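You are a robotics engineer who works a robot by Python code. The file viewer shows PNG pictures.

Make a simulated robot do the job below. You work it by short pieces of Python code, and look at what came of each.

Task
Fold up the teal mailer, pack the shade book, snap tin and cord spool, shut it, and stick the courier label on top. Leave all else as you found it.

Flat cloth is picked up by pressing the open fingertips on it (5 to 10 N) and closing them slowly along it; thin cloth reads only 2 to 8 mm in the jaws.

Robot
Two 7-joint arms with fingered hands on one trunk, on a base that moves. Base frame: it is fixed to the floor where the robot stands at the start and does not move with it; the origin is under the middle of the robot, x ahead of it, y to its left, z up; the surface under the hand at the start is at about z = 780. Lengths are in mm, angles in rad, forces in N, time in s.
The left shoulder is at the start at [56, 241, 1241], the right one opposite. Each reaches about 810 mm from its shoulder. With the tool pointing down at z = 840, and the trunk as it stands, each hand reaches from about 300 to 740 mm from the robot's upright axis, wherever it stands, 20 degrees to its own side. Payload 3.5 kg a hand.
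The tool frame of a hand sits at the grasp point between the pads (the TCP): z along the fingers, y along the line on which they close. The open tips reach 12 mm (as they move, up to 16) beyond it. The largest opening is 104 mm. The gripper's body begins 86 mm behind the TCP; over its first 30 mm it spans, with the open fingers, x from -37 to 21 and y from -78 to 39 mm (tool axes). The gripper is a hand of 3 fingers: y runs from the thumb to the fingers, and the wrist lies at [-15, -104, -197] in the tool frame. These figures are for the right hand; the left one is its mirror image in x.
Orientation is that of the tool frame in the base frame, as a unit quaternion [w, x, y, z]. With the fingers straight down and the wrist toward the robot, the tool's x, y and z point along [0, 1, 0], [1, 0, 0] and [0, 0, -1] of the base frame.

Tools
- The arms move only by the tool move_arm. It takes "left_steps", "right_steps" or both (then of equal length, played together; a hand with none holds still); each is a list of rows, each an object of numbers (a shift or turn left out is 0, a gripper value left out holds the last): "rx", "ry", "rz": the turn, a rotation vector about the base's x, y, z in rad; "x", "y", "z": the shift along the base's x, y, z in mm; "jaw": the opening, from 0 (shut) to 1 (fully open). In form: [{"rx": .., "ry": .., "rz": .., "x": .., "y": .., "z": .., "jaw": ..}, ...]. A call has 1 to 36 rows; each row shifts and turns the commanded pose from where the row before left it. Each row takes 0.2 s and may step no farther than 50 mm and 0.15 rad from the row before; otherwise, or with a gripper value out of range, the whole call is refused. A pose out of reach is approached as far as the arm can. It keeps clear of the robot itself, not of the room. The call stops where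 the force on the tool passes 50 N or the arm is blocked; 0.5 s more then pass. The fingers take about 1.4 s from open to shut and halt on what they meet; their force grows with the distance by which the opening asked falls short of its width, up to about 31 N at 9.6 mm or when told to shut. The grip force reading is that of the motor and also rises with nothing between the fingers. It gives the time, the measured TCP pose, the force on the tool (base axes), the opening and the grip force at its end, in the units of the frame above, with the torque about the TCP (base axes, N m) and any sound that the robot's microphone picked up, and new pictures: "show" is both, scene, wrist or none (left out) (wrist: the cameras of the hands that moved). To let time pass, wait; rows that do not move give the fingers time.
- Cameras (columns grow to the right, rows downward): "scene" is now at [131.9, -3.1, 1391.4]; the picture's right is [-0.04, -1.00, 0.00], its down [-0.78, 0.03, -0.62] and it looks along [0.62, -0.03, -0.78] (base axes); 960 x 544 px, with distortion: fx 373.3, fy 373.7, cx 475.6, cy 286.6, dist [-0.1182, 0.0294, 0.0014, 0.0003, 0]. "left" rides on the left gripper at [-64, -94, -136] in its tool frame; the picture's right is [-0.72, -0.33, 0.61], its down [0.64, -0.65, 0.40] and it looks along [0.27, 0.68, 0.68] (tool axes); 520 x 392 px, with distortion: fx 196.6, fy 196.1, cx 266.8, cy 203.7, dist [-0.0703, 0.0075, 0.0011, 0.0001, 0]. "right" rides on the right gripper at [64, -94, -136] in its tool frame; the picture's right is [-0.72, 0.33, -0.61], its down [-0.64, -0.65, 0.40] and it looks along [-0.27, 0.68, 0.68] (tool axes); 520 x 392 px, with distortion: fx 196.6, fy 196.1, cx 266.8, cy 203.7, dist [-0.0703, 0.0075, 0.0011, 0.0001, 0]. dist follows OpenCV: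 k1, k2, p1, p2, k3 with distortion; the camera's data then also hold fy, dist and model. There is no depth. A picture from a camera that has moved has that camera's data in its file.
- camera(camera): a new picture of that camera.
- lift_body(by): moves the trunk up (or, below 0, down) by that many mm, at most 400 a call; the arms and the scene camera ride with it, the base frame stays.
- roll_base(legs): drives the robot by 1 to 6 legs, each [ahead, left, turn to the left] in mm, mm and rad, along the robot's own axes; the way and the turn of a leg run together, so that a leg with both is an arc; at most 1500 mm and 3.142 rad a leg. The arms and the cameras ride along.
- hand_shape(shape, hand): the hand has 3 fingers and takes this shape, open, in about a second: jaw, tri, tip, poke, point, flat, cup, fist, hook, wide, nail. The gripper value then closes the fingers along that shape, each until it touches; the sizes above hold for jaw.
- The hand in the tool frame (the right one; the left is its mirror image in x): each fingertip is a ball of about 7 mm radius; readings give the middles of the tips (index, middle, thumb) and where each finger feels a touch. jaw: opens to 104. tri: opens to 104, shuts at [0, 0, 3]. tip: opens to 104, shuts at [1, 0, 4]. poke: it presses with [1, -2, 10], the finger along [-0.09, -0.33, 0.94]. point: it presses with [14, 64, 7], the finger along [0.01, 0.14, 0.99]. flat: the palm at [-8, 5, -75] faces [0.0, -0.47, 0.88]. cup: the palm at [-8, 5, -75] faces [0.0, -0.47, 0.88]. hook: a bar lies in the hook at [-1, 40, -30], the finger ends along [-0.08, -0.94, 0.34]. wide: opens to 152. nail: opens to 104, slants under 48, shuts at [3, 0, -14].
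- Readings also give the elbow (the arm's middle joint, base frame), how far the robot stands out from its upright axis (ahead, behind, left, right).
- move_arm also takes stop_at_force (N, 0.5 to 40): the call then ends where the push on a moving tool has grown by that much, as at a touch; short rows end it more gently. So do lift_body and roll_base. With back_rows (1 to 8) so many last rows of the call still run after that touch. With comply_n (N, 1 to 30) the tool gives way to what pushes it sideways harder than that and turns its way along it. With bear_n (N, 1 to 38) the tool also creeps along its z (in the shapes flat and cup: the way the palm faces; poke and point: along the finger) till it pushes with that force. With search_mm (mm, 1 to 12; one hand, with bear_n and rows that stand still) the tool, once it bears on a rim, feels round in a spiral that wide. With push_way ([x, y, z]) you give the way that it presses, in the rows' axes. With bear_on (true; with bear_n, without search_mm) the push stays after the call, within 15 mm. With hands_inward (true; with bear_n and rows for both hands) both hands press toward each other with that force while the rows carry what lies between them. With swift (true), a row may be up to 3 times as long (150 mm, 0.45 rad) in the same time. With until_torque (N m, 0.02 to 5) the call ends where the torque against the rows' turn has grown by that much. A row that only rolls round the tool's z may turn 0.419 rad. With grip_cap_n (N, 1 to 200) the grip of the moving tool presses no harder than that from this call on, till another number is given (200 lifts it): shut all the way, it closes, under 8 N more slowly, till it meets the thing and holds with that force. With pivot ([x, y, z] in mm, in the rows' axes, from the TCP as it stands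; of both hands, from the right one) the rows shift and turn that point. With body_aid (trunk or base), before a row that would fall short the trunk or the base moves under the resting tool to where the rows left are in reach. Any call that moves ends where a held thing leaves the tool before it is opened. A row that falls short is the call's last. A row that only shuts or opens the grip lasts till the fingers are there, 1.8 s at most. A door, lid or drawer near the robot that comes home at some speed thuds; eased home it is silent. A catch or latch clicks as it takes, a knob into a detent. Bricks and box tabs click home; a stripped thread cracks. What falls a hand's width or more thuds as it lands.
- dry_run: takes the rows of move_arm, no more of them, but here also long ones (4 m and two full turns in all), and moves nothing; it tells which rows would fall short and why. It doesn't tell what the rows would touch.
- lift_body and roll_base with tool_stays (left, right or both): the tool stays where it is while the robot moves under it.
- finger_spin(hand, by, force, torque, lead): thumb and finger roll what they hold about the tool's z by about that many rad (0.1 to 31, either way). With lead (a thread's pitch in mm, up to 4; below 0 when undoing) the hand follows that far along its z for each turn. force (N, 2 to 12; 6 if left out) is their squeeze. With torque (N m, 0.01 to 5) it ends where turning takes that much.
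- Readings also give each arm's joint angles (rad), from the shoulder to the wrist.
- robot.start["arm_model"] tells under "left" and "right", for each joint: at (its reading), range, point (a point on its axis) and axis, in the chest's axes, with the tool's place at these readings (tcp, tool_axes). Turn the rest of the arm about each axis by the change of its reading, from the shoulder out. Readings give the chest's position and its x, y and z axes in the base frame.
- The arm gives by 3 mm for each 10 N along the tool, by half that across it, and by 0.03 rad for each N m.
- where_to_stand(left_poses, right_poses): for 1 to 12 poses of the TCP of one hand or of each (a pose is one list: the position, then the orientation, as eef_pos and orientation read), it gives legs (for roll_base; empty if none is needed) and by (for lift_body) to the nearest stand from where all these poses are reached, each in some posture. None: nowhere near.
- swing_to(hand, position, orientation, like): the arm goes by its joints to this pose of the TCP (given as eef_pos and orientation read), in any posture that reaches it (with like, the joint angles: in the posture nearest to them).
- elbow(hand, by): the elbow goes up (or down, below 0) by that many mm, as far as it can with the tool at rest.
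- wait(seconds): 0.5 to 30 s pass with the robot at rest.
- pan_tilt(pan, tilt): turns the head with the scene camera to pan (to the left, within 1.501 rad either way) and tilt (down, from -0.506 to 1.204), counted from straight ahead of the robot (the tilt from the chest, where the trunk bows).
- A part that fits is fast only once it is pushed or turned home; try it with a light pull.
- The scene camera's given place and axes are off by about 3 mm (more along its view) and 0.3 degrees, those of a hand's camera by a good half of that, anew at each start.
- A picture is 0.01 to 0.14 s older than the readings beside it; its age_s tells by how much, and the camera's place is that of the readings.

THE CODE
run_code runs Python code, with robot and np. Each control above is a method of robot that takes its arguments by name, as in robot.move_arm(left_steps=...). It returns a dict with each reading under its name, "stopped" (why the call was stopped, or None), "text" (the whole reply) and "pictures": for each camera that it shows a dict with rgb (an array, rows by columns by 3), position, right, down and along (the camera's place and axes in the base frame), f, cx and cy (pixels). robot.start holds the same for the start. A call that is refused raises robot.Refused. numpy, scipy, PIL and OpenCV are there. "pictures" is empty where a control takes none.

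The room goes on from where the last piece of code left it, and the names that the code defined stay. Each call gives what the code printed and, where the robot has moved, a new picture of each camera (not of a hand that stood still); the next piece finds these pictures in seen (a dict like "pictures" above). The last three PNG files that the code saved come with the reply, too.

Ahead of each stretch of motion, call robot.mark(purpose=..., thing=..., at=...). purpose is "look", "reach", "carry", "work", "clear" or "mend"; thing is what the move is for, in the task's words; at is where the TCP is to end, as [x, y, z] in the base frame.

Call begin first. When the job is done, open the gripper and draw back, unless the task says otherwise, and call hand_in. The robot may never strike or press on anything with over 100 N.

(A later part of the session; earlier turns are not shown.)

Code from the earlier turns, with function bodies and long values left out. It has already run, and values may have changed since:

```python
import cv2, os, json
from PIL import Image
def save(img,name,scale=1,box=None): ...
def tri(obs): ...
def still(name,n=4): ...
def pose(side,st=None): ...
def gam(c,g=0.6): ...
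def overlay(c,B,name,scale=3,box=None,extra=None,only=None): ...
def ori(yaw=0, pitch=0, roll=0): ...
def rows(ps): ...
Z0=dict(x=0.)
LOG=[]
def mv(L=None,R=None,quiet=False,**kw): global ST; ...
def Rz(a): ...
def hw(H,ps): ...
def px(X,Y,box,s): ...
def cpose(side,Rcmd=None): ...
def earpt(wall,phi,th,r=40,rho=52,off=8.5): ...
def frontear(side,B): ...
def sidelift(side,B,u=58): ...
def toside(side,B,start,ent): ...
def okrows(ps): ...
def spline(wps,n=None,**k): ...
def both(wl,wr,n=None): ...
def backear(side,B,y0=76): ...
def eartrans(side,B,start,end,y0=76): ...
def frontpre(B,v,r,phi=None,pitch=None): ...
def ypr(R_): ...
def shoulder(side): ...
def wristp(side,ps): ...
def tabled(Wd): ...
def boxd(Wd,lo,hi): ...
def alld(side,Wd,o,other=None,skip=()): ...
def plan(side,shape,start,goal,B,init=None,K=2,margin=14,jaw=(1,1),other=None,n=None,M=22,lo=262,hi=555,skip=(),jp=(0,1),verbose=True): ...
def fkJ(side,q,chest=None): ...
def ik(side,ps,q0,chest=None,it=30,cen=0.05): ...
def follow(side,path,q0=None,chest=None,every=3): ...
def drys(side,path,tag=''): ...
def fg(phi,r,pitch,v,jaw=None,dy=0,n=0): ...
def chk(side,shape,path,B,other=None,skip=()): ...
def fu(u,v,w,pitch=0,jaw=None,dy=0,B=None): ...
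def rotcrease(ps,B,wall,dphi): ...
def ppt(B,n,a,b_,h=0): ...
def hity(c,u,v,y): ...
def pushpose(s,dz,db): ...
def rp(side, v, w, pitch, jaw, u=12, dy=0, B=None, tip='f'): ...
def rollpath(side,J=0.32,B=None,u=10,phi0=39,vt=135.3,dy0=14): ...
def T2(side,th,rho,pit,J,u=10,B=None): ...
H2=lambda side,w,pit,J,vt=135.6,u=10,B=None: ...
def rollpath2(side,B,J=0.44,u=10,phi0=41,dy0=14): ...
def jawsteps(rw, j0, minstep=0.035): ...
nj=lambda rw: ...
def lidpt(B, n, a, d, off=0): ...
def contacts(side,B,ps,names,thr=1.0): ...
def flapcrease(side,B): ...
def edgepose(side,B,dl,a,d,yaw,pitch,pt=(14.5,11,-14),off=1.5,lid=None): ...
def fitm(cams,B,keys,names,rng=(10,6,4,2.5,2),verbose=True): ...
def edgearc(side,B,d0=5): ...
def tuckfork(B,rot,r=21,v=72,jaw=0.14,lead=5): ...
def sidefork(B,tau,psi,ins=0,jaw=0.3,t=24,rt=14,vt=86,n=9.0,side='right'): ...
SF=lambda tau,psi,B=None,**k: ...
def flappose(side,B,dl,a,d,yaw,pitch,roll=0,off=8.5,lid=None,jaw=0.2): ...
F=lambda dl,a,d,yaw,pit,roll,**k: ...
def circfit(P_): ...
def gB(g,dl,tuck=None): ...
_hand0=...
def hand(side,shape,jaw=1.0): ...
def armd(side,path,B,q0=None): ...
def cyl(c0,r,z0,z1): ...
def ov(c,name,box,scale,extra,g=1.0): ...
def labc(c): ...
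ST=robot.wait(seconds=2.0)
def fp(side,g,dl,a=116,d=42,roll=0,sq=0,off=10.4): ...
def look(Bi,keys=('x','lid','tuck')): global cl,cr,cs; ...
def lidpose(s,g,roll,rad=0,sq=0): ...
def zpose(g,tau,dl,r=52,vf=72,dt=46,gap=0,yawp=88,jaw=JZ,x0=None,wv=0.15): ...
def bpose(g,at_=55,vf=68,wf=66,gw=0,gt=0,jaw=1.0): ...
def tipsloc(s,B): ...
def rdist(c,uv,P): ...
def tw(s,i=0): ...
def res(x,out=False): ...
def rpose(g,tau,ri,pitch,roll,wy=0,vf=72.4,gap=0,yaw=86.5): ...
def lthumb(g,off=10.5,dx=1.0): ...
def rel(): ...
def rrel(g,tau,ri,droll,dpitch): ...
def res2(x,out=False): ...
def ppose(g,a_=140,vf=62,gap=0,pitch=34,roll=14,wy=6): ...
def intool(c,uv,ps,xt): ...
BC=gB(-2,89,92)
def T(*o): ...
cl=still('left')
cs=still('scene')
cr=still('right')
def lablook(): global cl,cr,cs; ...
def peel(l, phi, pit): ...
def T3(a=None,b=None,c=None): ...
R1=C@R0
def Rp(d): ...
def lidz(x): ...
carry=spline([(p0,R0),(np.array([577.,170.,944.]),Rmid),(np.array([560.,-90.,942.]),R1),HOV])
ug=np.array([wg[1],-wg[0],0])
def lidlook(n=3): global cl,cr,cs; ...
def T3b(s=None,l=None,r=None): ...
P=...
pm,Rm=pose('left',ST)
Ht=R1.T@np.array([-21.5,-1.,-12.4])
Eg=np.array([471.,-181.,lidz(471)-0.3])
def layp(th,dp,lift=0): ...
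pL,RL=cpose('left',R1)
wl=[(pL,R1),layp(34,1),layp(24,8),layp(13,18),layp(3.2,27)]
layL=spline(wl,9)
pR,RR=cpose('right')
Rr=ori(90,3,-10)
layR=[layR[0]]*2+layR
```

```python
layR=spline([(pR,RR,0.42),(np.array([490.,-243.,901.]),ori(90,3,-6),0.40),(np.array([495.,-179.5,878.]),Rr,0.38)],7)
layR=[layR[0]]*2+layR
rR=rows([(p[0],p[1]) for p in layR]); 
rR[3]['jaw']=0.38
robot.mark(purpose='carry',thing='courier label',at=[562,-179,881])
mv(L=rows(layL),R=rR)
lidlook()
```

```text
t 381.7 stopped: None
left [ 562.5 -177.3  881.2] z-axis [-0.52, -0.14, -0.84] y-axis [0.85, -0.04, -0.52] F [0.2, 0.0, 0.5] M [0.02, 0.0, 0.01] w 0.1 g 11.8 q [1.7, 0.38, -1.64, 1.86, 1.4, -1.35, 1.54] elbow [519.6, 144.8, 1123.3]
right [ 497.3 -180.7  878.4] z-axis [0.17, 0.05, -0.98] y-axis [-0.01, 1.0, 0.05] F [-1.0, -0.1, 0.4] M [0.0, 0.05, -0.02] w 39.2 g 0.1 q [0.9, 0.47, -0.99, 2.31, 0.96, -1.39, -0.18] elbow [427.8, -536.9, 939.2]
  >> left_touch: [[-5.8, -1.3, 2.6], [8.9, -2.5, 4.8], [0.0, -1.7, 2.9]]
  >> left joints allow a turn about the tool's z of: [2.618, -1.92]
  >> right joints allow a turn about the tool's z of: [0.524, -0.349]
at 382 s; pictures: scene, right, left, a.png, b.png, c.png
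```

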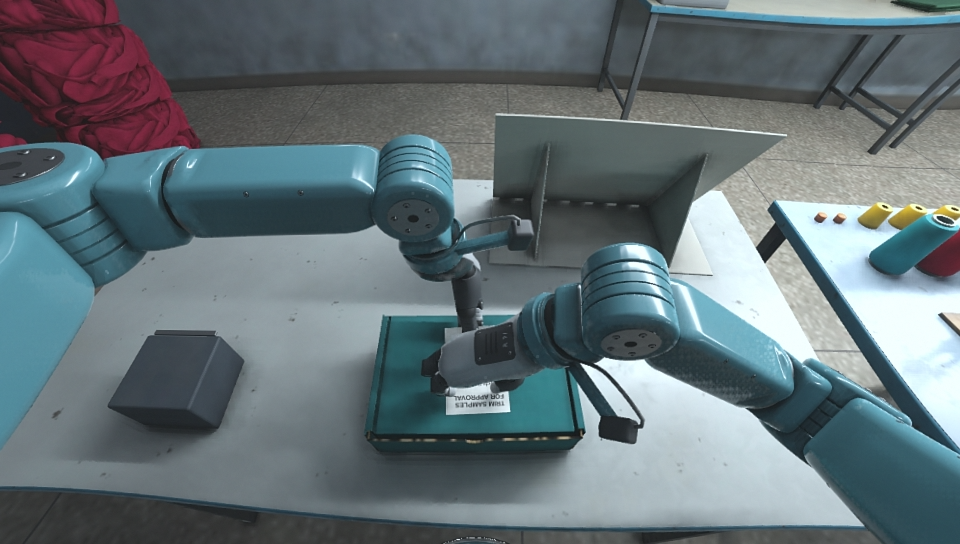

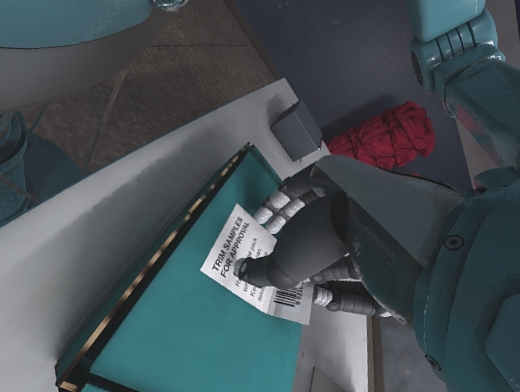

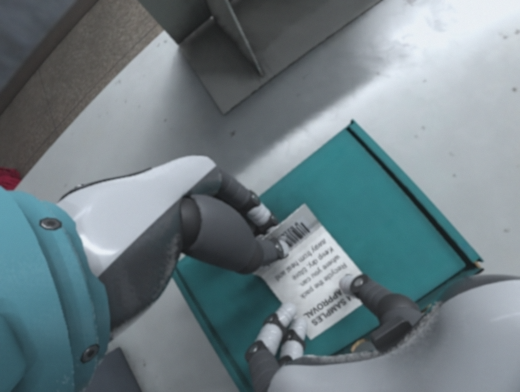

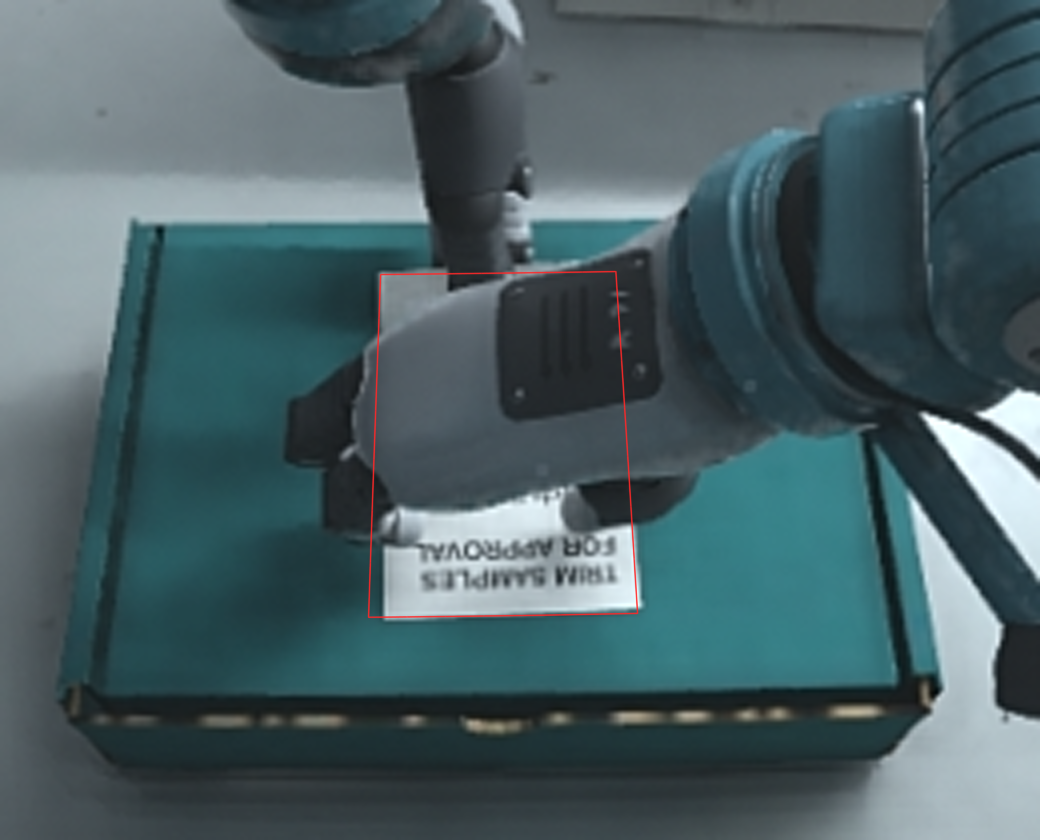

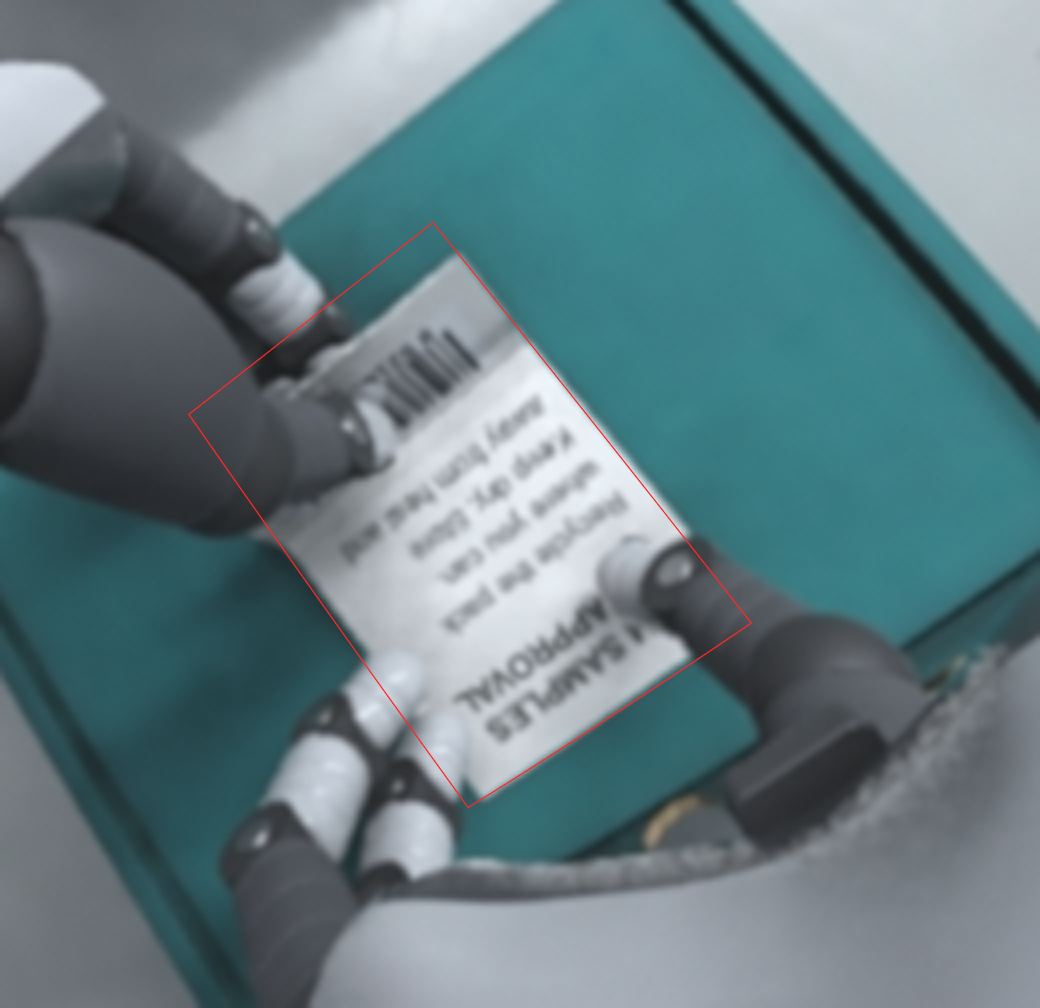

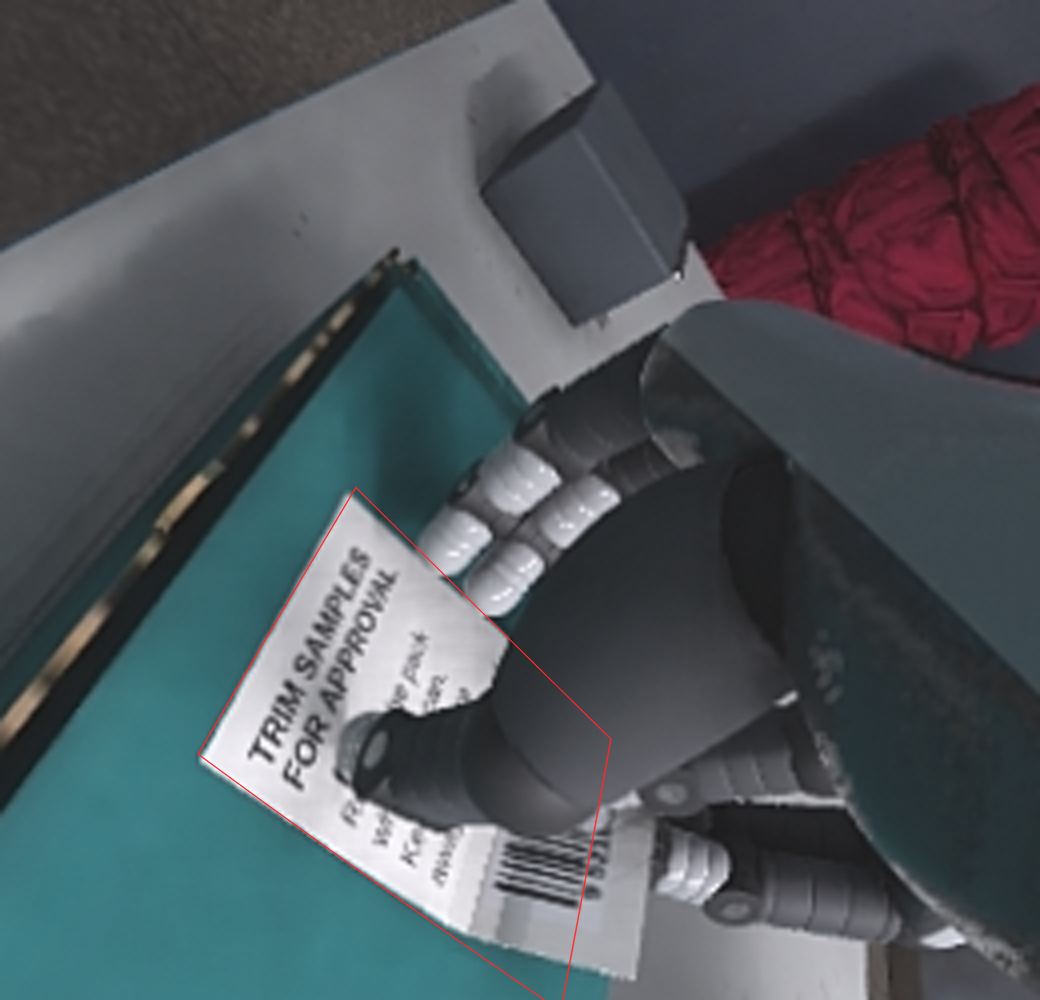

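```python
robot.mark(purpose='work',thing='courier label',at=[497,-182,866])
mv(R=[dict(z=-5.,y=-0.7),dict(z=-3.,y=-0.5),Z0,Z0,Z0,Z0],bear_n=8,push_way=[0,0,-1],bear_on=True)
print(ST['right_fingertips'])
lidlook()
```

```text
t 383.4 stopped: None
left [ 560.2 -177.9  879.1] z-axis [-0.52, -0.14, -0.84] y-axis [0.86, -0.04, -0.52] F [-1.1, 1.3, -4.1] M [0.01, -0.01, -0.01] w 0.1 g 11.8 q [1.7, 0.38, -1.64, 1.86, 1.4, -1.35, 1.54] elbow [522.6, 144.4, 1121.2]
right [ 498.4 -180.2  871.1] z-axis [0.18, 0.05, -0.98] y-axis [-0.01, 1.0, 0.05] F [0.3, 0.0, 8.2] M [-0.25, -0.01, -0.05] w 38.5 g 0.1 q [0.89, 0.48, -1.0, 2.31, 0.95, -1.38, -0.19] elbow [423.3, -540.4, 936.2]
  >> left_mean force: [-0.33, 1.01, -2.57]
  >> left_touch: [[-6.4, -1.2, 2.9], [10.1, -1.7, 3.7], [0.6, -1.7, 1.9]]
  >> right_mean force: [-0.86, -0.41, 9.67]
  >> right_still pressing with: 8
  >> right_touch: [-, -, [2.3, -30.8, 11.7]]
  >> right joints allow a turn about the tool's z of: [0.524, -0.524]
[[6.8, 26.9, 3.7], [-11.2, 27.3, 3.9], [-0.7, -26.5, 2.7]]
at 383 s; pictures: scene, right, a.png, b.png, c.png
```

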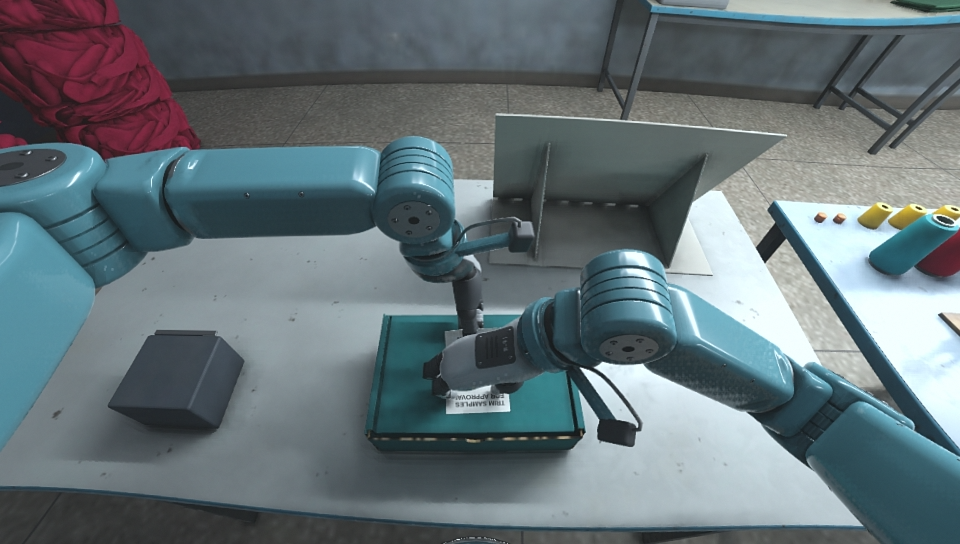

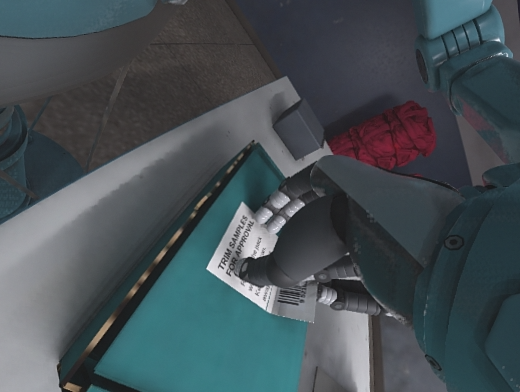

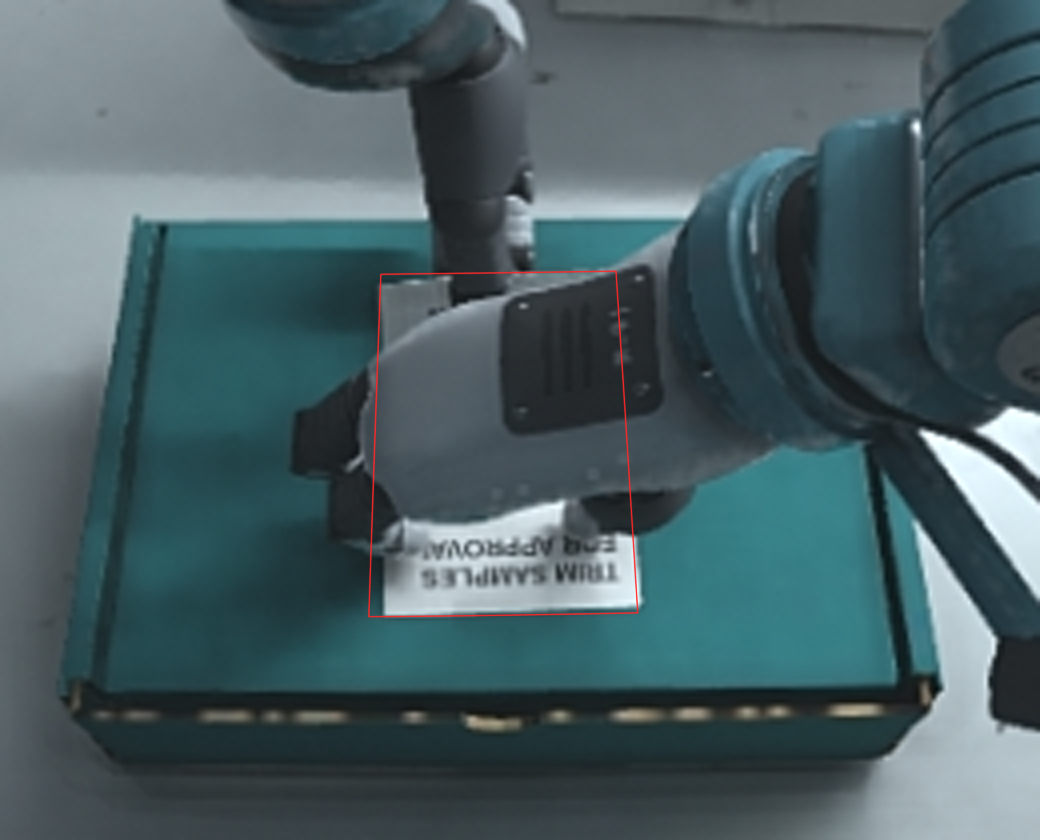

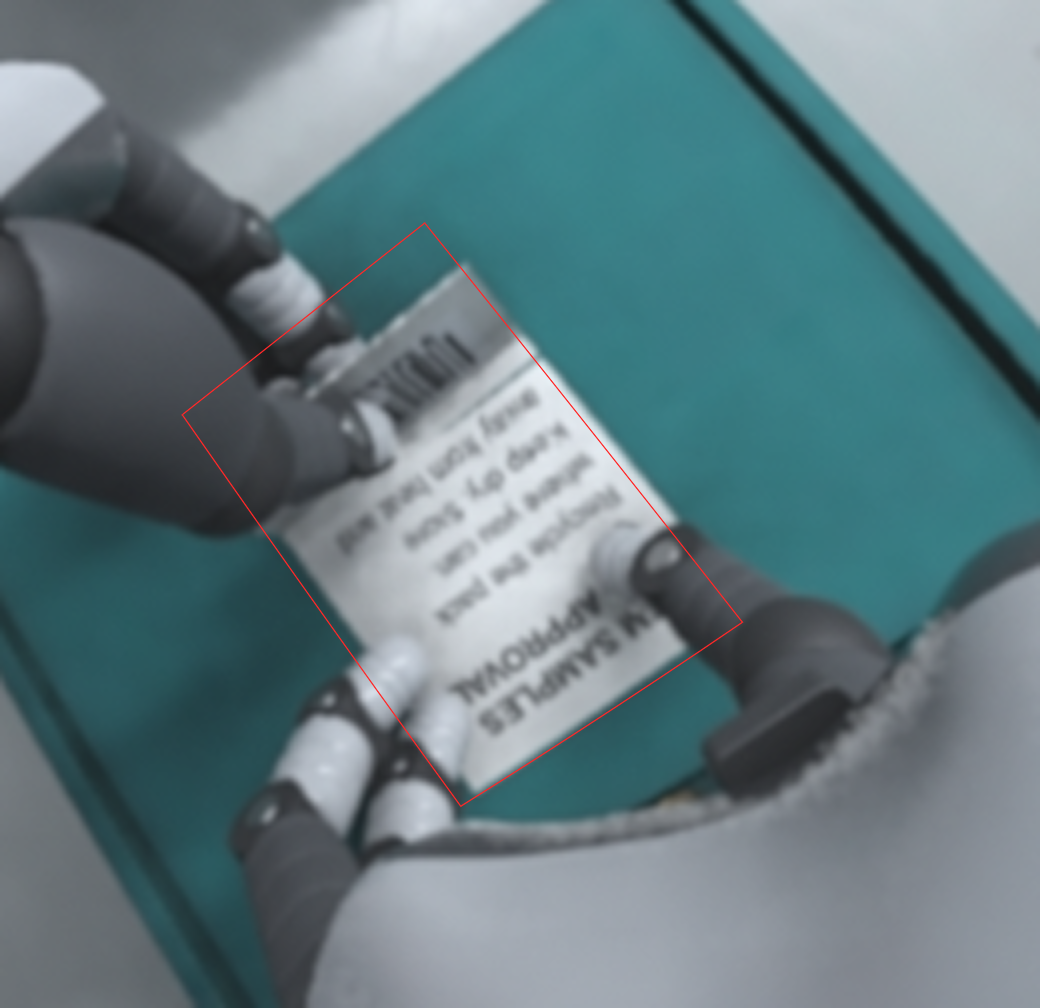

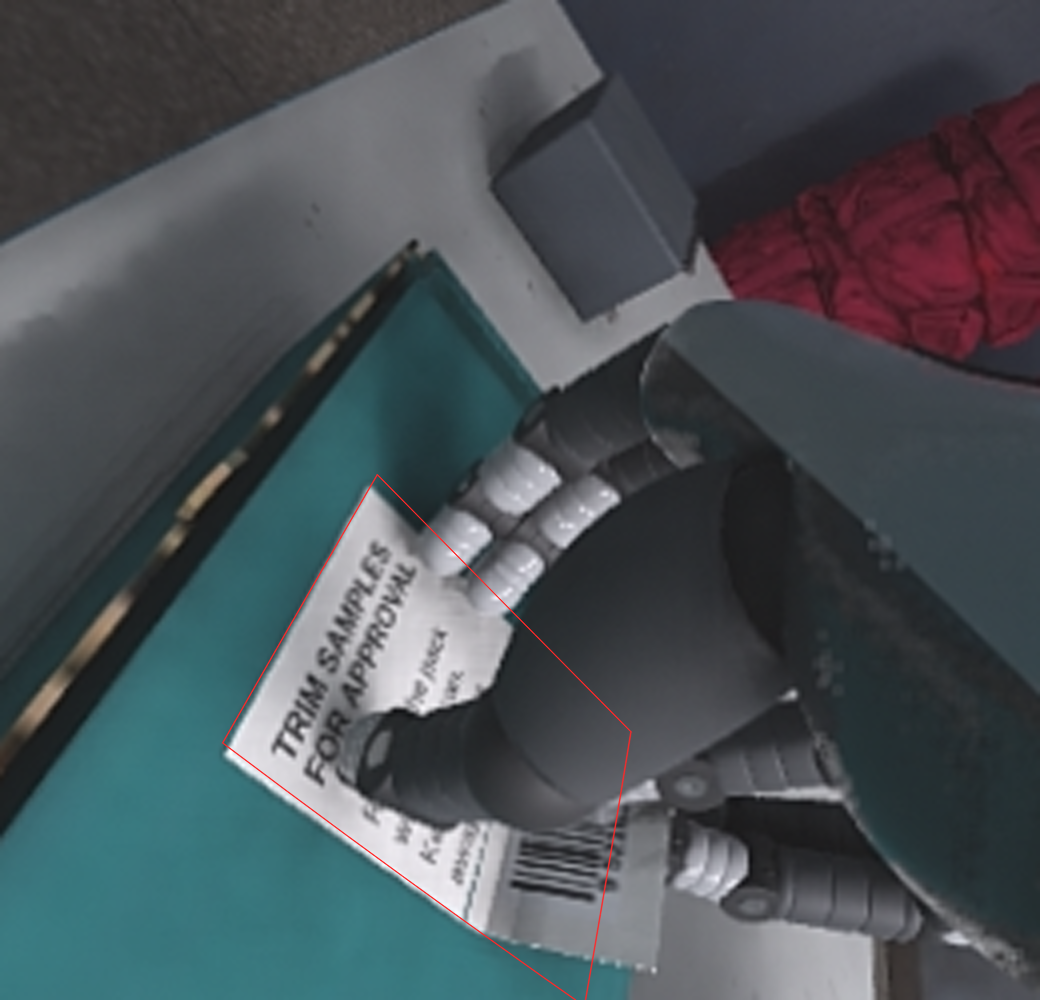

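```python
pL=layL[-1][0]; RL=layL[-1][1]
out=spline([(pL,RL,0.18),(pL+[16,0,4],RL,0.2),(pL+[38,6,18],RL,0.3),(np.array([606.,-110.,940.]),ori(0,-24,-4),0.5),(np.array([560.,40.,970.]),ori(0,-10,0),0.8),(np.array([510.,130.,980.]),ori(0,0,0),1.0)],step=35)
oth=hw(hand('right','jaw',0.38),pose('right',ST))
chk('left','jaw',out,BC,other=oth); armd('left',out,BC); follow('left',out)
for p in out[:6]:
    Bh=hw(hand('left','jaw',p[2]),p); print(np.round(p[0]),round(p[2],2),round((Bh[:,2]-Bh[:,3]-lidz(Bh[:,0])).min(),1))
print(len(out))
```

```text
lid:0/393 lid:3/406 lid:16/423 lid:35/411 hand:48/394 hand:58/377 hand:70/356 outM:77/333 outM:86/309 outM:103/285 outM:123/263 obst:138/242 obst:125/222 obst:117/205 obst:115/198
arm [189, 176, 162, 179, 203, 226, 249, 253, 257, 261, 263, 265, 268, 272, 274]
0 [1.7, 0.38, -1.64, 1.86, 1.4, -1.35, 1.54] err 0 elbow [ 522.  142. 1121.]
3 [1.78, 0.41, -1.61, 1.78, 1.46, -1.4, 1.4] err 0 elbow [ 519.  153. 1146.]
6 [1.89, 0.66, -1.62, 2.03, 1.41, -1.44, 1.38] err 0 elbow [ 484.  222. 1173.]
9 [1.96, 0.99, -1.63, 2.32, 1.31, -1.46, 1.35] err 0 elbow [ 417.  295. 1176.]
12 [1.99, 1.41, -1.61, 2.49, 1.22, -1.41, 1.18] err 26 elbow [ 307.  351. 1156.]
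13 [1.99, 1.59, -1.59, 2.49, 1.21, -1.37, 1.08] err 52 elbow [ 254.  360. 1144.]
14 [1.98, 1.69, -1.58, 2.49, 1.21, -1.33, 1.01] err 63 elbow [ 225.  361. 1138.]
[ 562. -179.  881.] 0.18 0.7
[ 576. -179.  884.] 0.2 3.0
[ 600. -173.  899.] 0.3 14.1
[ 604. -153.  917.] 0.38 30.7
[ 606. -125.  934.] 0.46 46.9
[605. -98. 944.] 0.53 56.9
15
at 383 s; pictures: none, as the robot has not moved
```

```python
pL2=pL+[1,0,1.5]
out=spline([(pL2,RL,0.16),(pL+[16,0,5],RL,0.2),(pL+[38,6,19],RL,0.3),(np.array([608.,-100.,940.]),ori(0,-24,-4),0.5),(np.array([600.,70.,965.]),ori(0,-12,0),1.0)],step=35)
chk('left','jaw',out,BC,other=oth); follow('left',out)
rl=[dict(x=1.,z=1.5,jaw=0.16),dict(jaw=0.16),dict(jaw=0.16)]+rows(out)
t=robot.dry_run(left_steps=rl)['text']; print(t[:200])
assert t.startswith('every row')
robot.mark(purpose='clear',thing='courier label',at=[600,70,965])
mv(L=rl)
lidlook()
```

```text
lid:2/394 lid:4/407 lid:18/422 lid:36/411 hand:50/396 hand:61/380 back:71/365 outM:80/351 outM:94/339 outM:113/327 outM:136/316 obst:145/311
0 [1.7, 0.38, -1.64, 1.86, 1.41, -1.36, 1.54] err 0 elbow [ 522.  142. 1122.]
3 [1.78, 0.42, -1.61, 1.77, 1.46, -1.4, 1.4] err 0 elbow [ 519.  154. 1146.]
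6 [1.88, 0.67, -1.62, 1.99, 1.42, -1.44, 1.33] err 0 elbow [ 483.  224. 1170.]
9 [1.93, 0.96, -1.63, 2.15, 1.35, -1.43, 1.21] err 0 elbow [ 424.  289. 1172.]
11 [1.94, 1.13, -1.63, 2.22, 1.31, -1.41, 1.11] err 0 elbow [ 385.  318. 1166.]
every row is in reach
left fingertips at the last pose, as now bent (base frame): [[603.0, 64.0, 961.0], [602.0, 80.0, 960.0], [592.0, 70.0, 963.0]]
t 386.7 stopped: None
left [598.7  71.6 964.1] z-axis [-0.2, -0.0, -0.98] y-axis [0.98, 0.0, -0.2] F [0.2, -0.8, 0.2] M [0.0, -0.05, -0.02] w 103.6 g 0.0 q [1.9, 1.13, -1.59, 2.22, 1.3, -1.42, 1.11] elbow [382.0, 319.8, 1163.1]
right [ 497.2 -181.6  870.1] z-axis [0.18, 0.05, -0.98] y-axis [-0.01, 1.0, 0.05] F [0.6, -0.3, 8.6] M [-0.25, 0.0, 0.02] w 40.1 g 0.0 q [0.89, 0.48, -1.0, 2.31, 0.94, -1.37, -0.2] elbow [424.6, -539.3, 939.3]
  >> left_touch: [[-7.8, 56.7, 5.2], -, -]
  >> right_still pressing with: 8
  >> right_touch: [-, -, [4.3, -31.4, 11.7]]
  >> left joints allow a turn about the tool's z of: [3.665, -2.443]
at 390 s; pictures: scene, left, a.png, b.png, c.png
```

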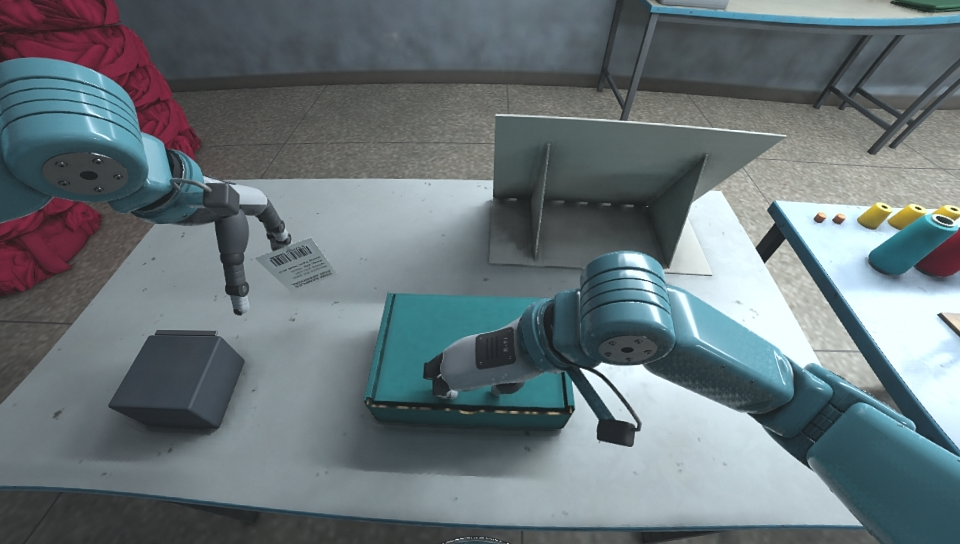

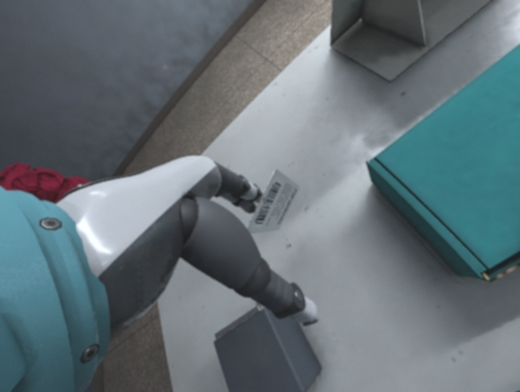

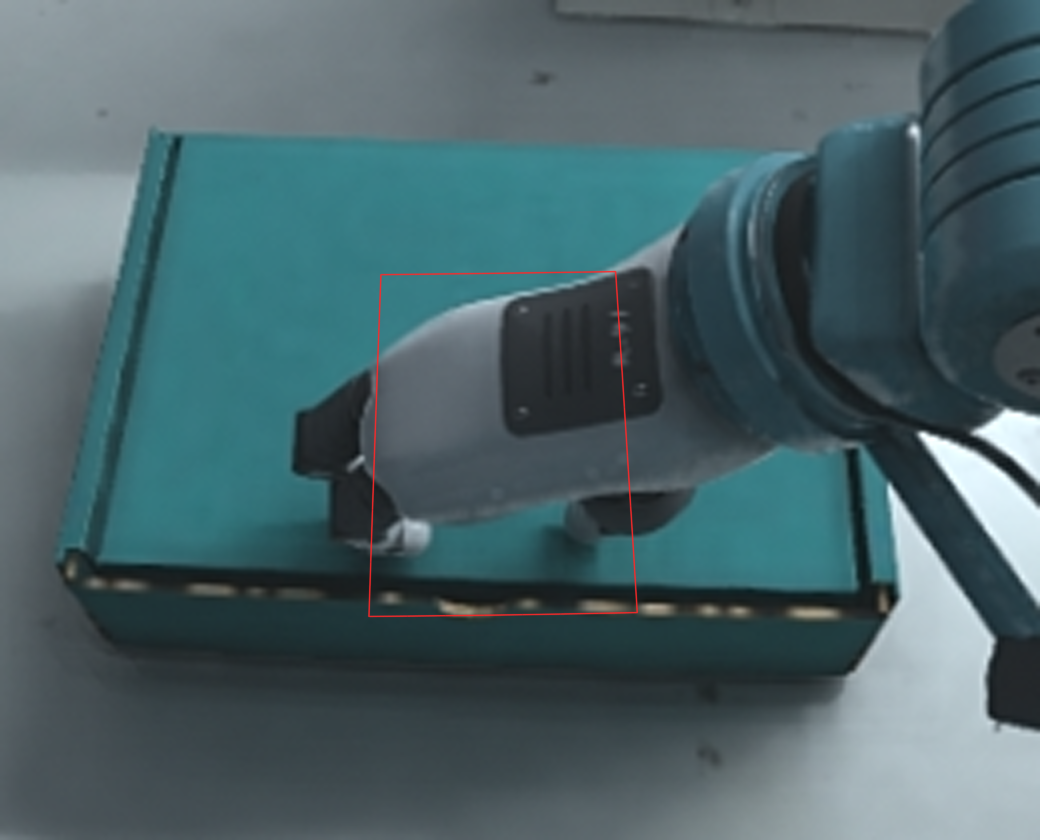

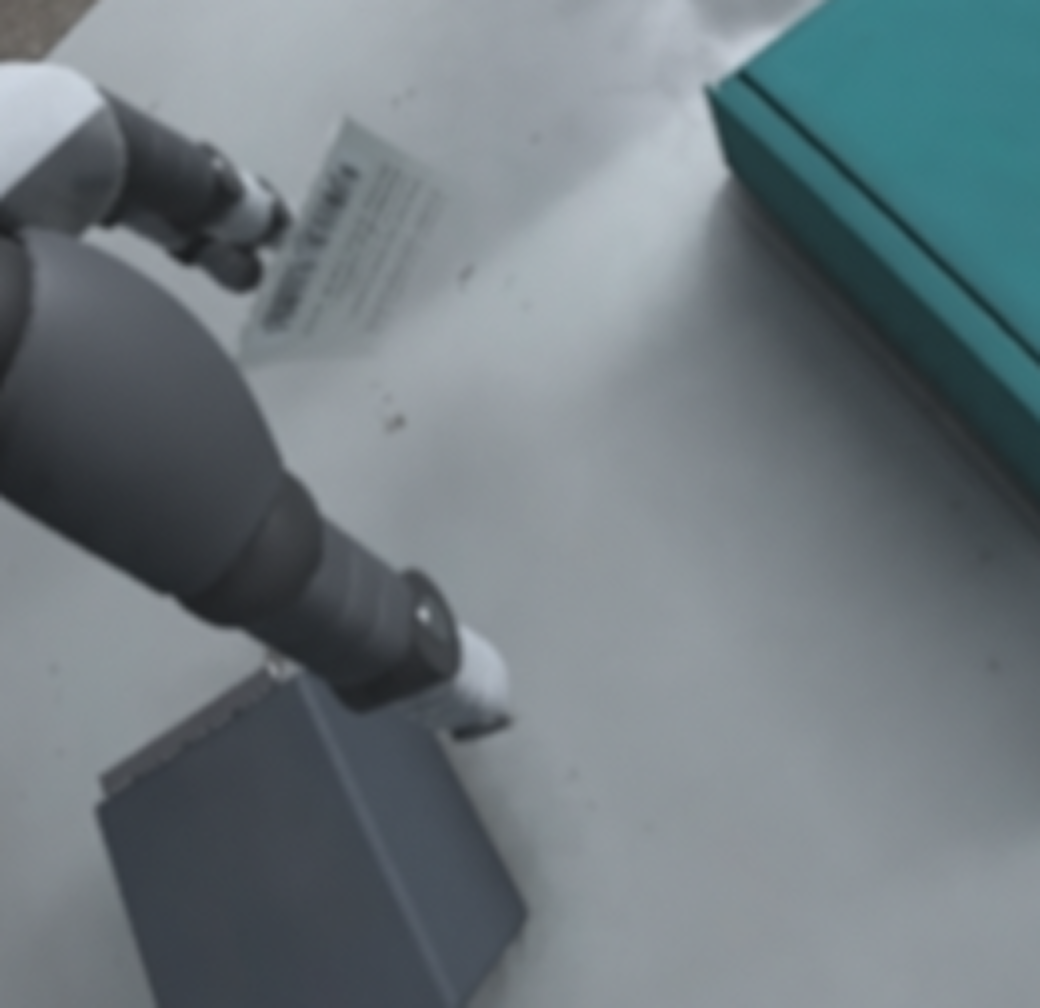

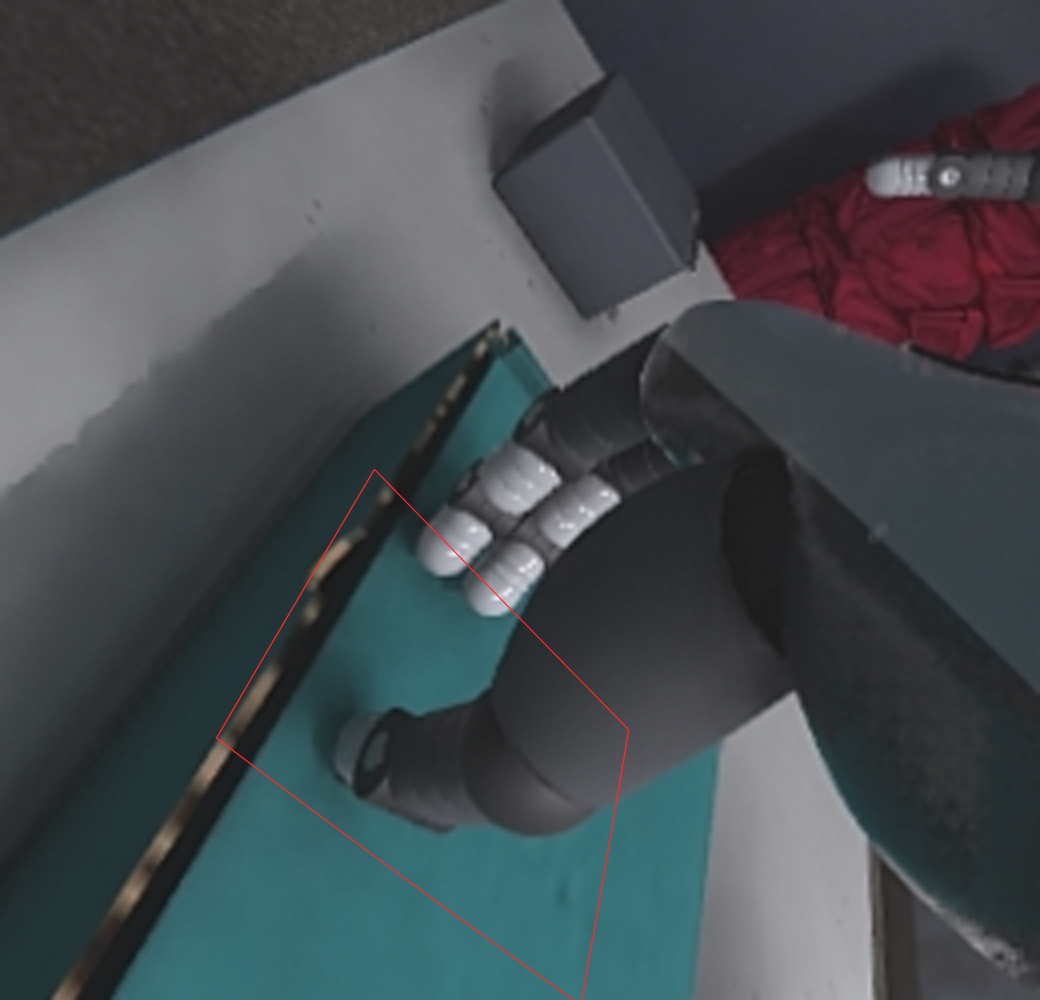

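```python
cl=still('left',6); cs=still('scene',6); cr=still('right',6)
save(gam(cl['rgb'],0.7) if False else cl['rgb'],'a.png',10,(215,155,315,245))
save(cs,'b.png',9,(235,205,350,320))
save(cr,'c.png',4,(300,40,520,260))
print(LOG[-1])
```

```text
clock: 386.7
left_eef_pos: [598.7, 71.6, 964.1]
left_orientation: [-0.071, 0.703, 0.704, -0.073]
left_ft_force: [0.2, -0.8, 0.2]
left_moment: [0.0, -0.05, -0.02]
left_width: 103.6
left_finger_force: 0.0
left_shape: jaw
left_fingertips: [[-6.3, 60.2, 2.4], [10.4, 59.9, 4.2], [-0.4, -58.1, 1.4]]
left_touch: [[-7.8, 56.7, 5.2], -, -]
left_joint angles: [1.901, 1.134, -1.593, 2.22, 1.297, -1.417, 1.108]
left_elbow: [382.0, 319.8, 1163.1]
right_eef_pos: [497.2, -181.6, 870.1]
right_orientation: [0.089, -0.001, 0.996, 0.026]
right_ft_force: [0.6, -0.3, 8.6]
right_still pressing with: 8
right_moment: [-0.25, 0.0, 0.02]
right_width: 40.1
right_finger_force: 0.0
right_shape: jaw
right_fingertips: [[6.8, 26.9, 3.7], [-11.2, 27.3, 3.9], [0.2, -28.2, 3.4]]
right_touch: [-, -, [4.3, -31.4, 11.7]]
right_joint angles: [0.887, 0.482, -1.002, 2.306, 0.944, -1.368, -0.195]
right_elbow: [424.6, -539.3, 939.3]
left joints allow a turn about the tool's z of: [3.665, -2.443]
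trunk travel left (down, up): [-237.0, 517.0]
robot x, y, heading: [144.7, -179.5, 0.005]
stands out: [536.0, 240.0, 564.0, 429.0]
chest position: [211.2, -182.4, 1143.8]
chest axes: [[0.9832, 0.0013, -0.1823], [-0.0013, 1.0, -0.0001], [0.1823, 0.0003, 0.9832]]
head pan, tilt: [0.002, 0.901]
at 397 s; pictures: a.png, b.png, c.png
```

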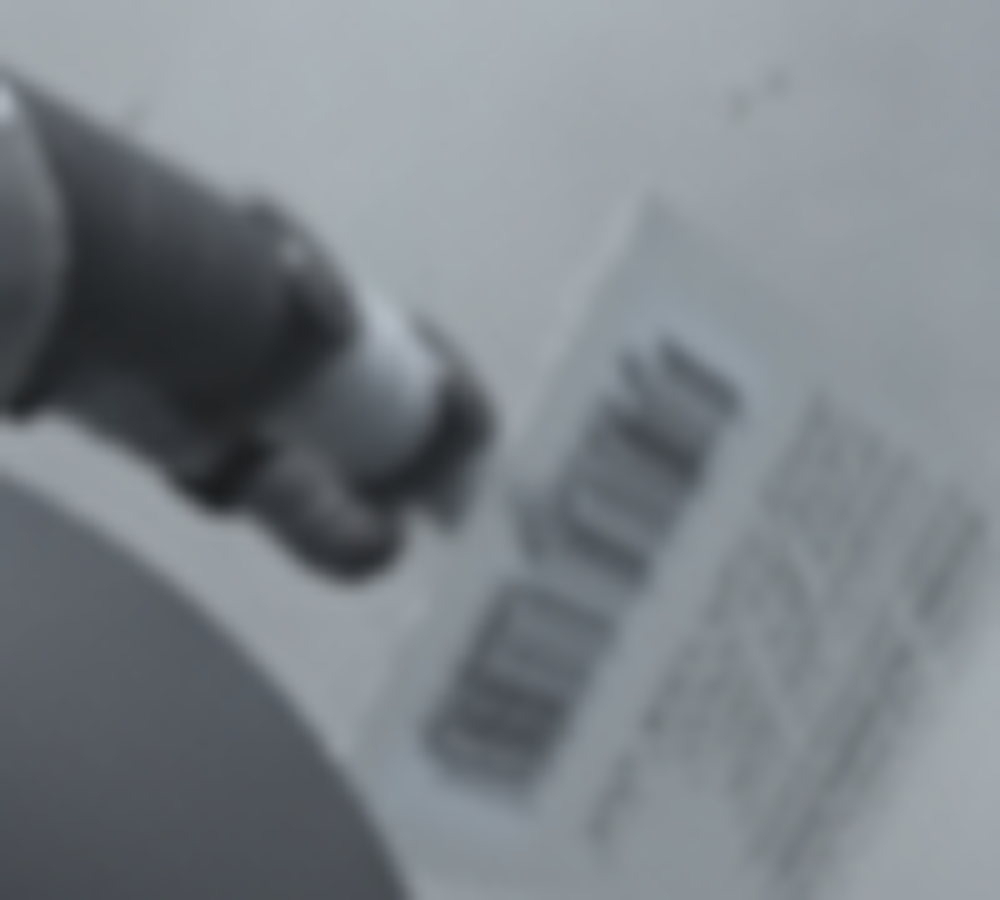

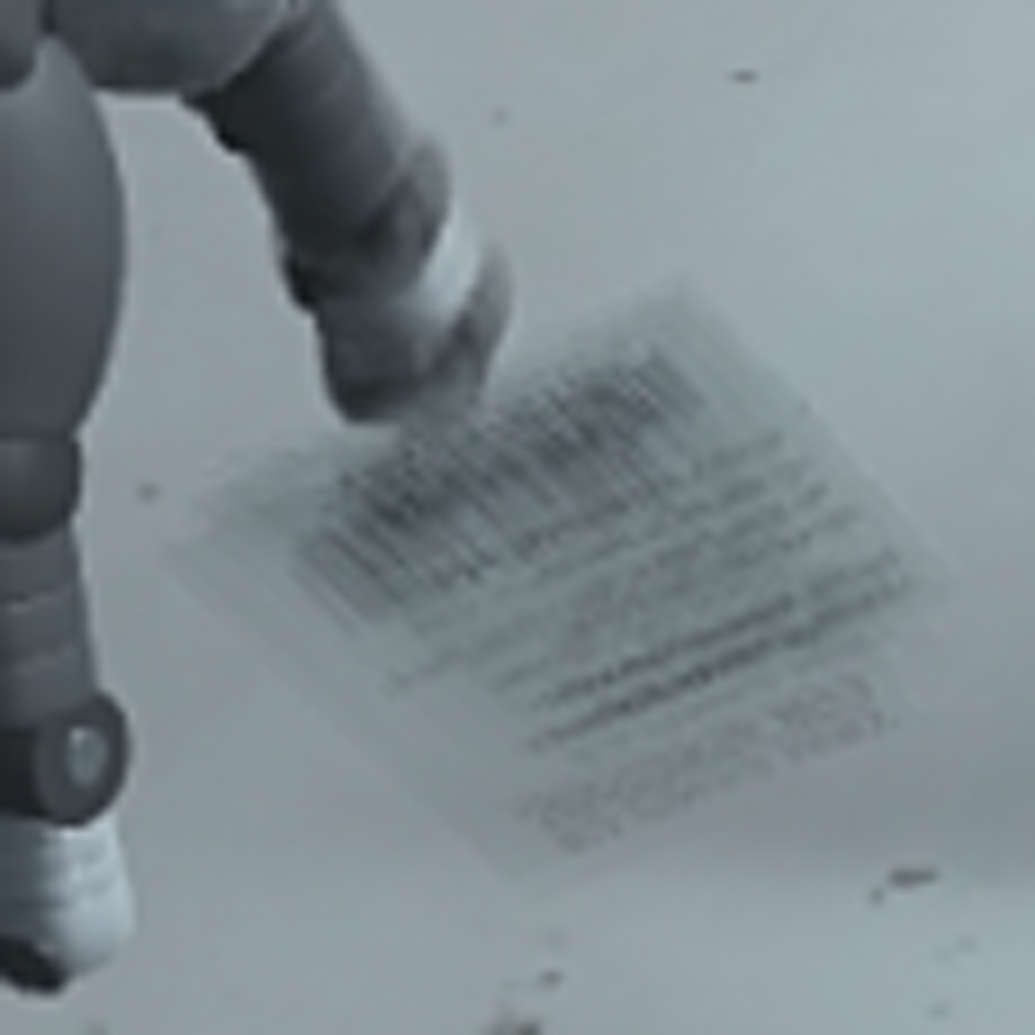

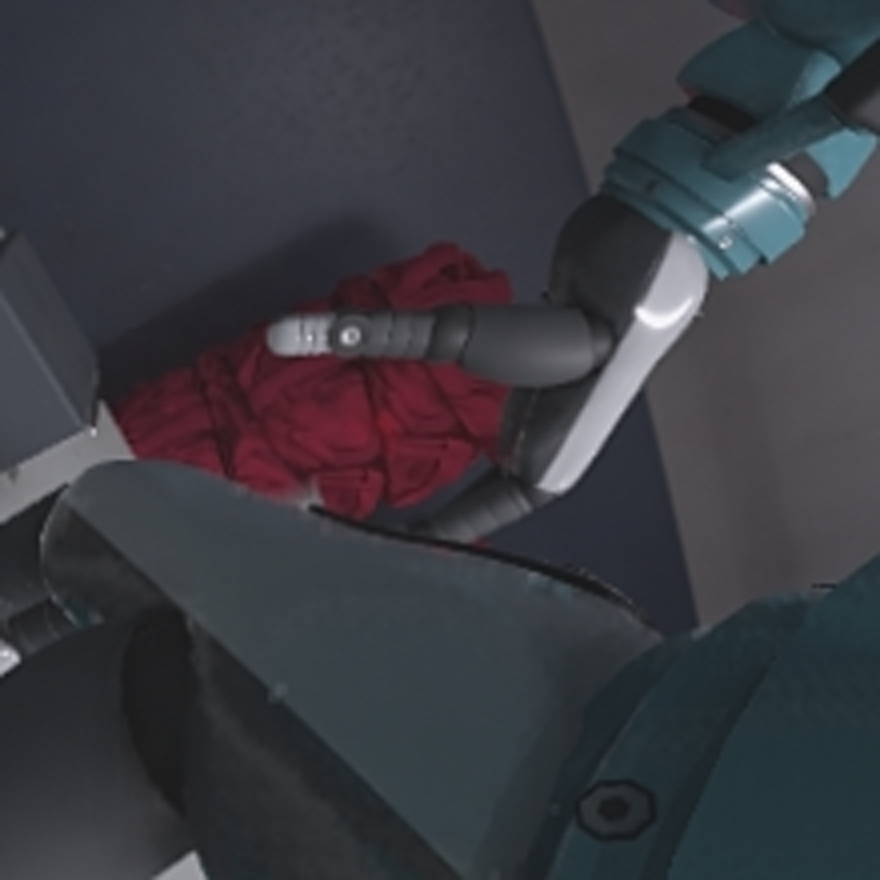

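```python
fr=[]
for i in range(4):
    a=robot.camera(camera='left'); b=robot.camera(camera='scene'); fr.append((a['pictures']['left'],b['pictures']['scene']))
    print(a['text'][:200].replace('\n',' | '))
def tile(ims,box,s): 
    x0,y0,x1,y1=box
    t=[cv2.resize(np.ascontiguousarray(im['rgb'][y0:y1,x0:x1]),None,fx=s,fy=s,interpolation=cv2.INTER_CUBIC) for im in ims]
    return np.vstack([np.hstack(t[:2]),np.hstack(t[2:4])])
Image.fromarray(tile([f[0] for f in fr],(215,150,325,250),6)).save('a.png')
Image.fromarray(tile([f[1] for f in fr],(235,205,350,320),5)).save('b.png')
```

```text
taken
taken
taken
taken
at 401 s; pictures: a.png, b.png
```

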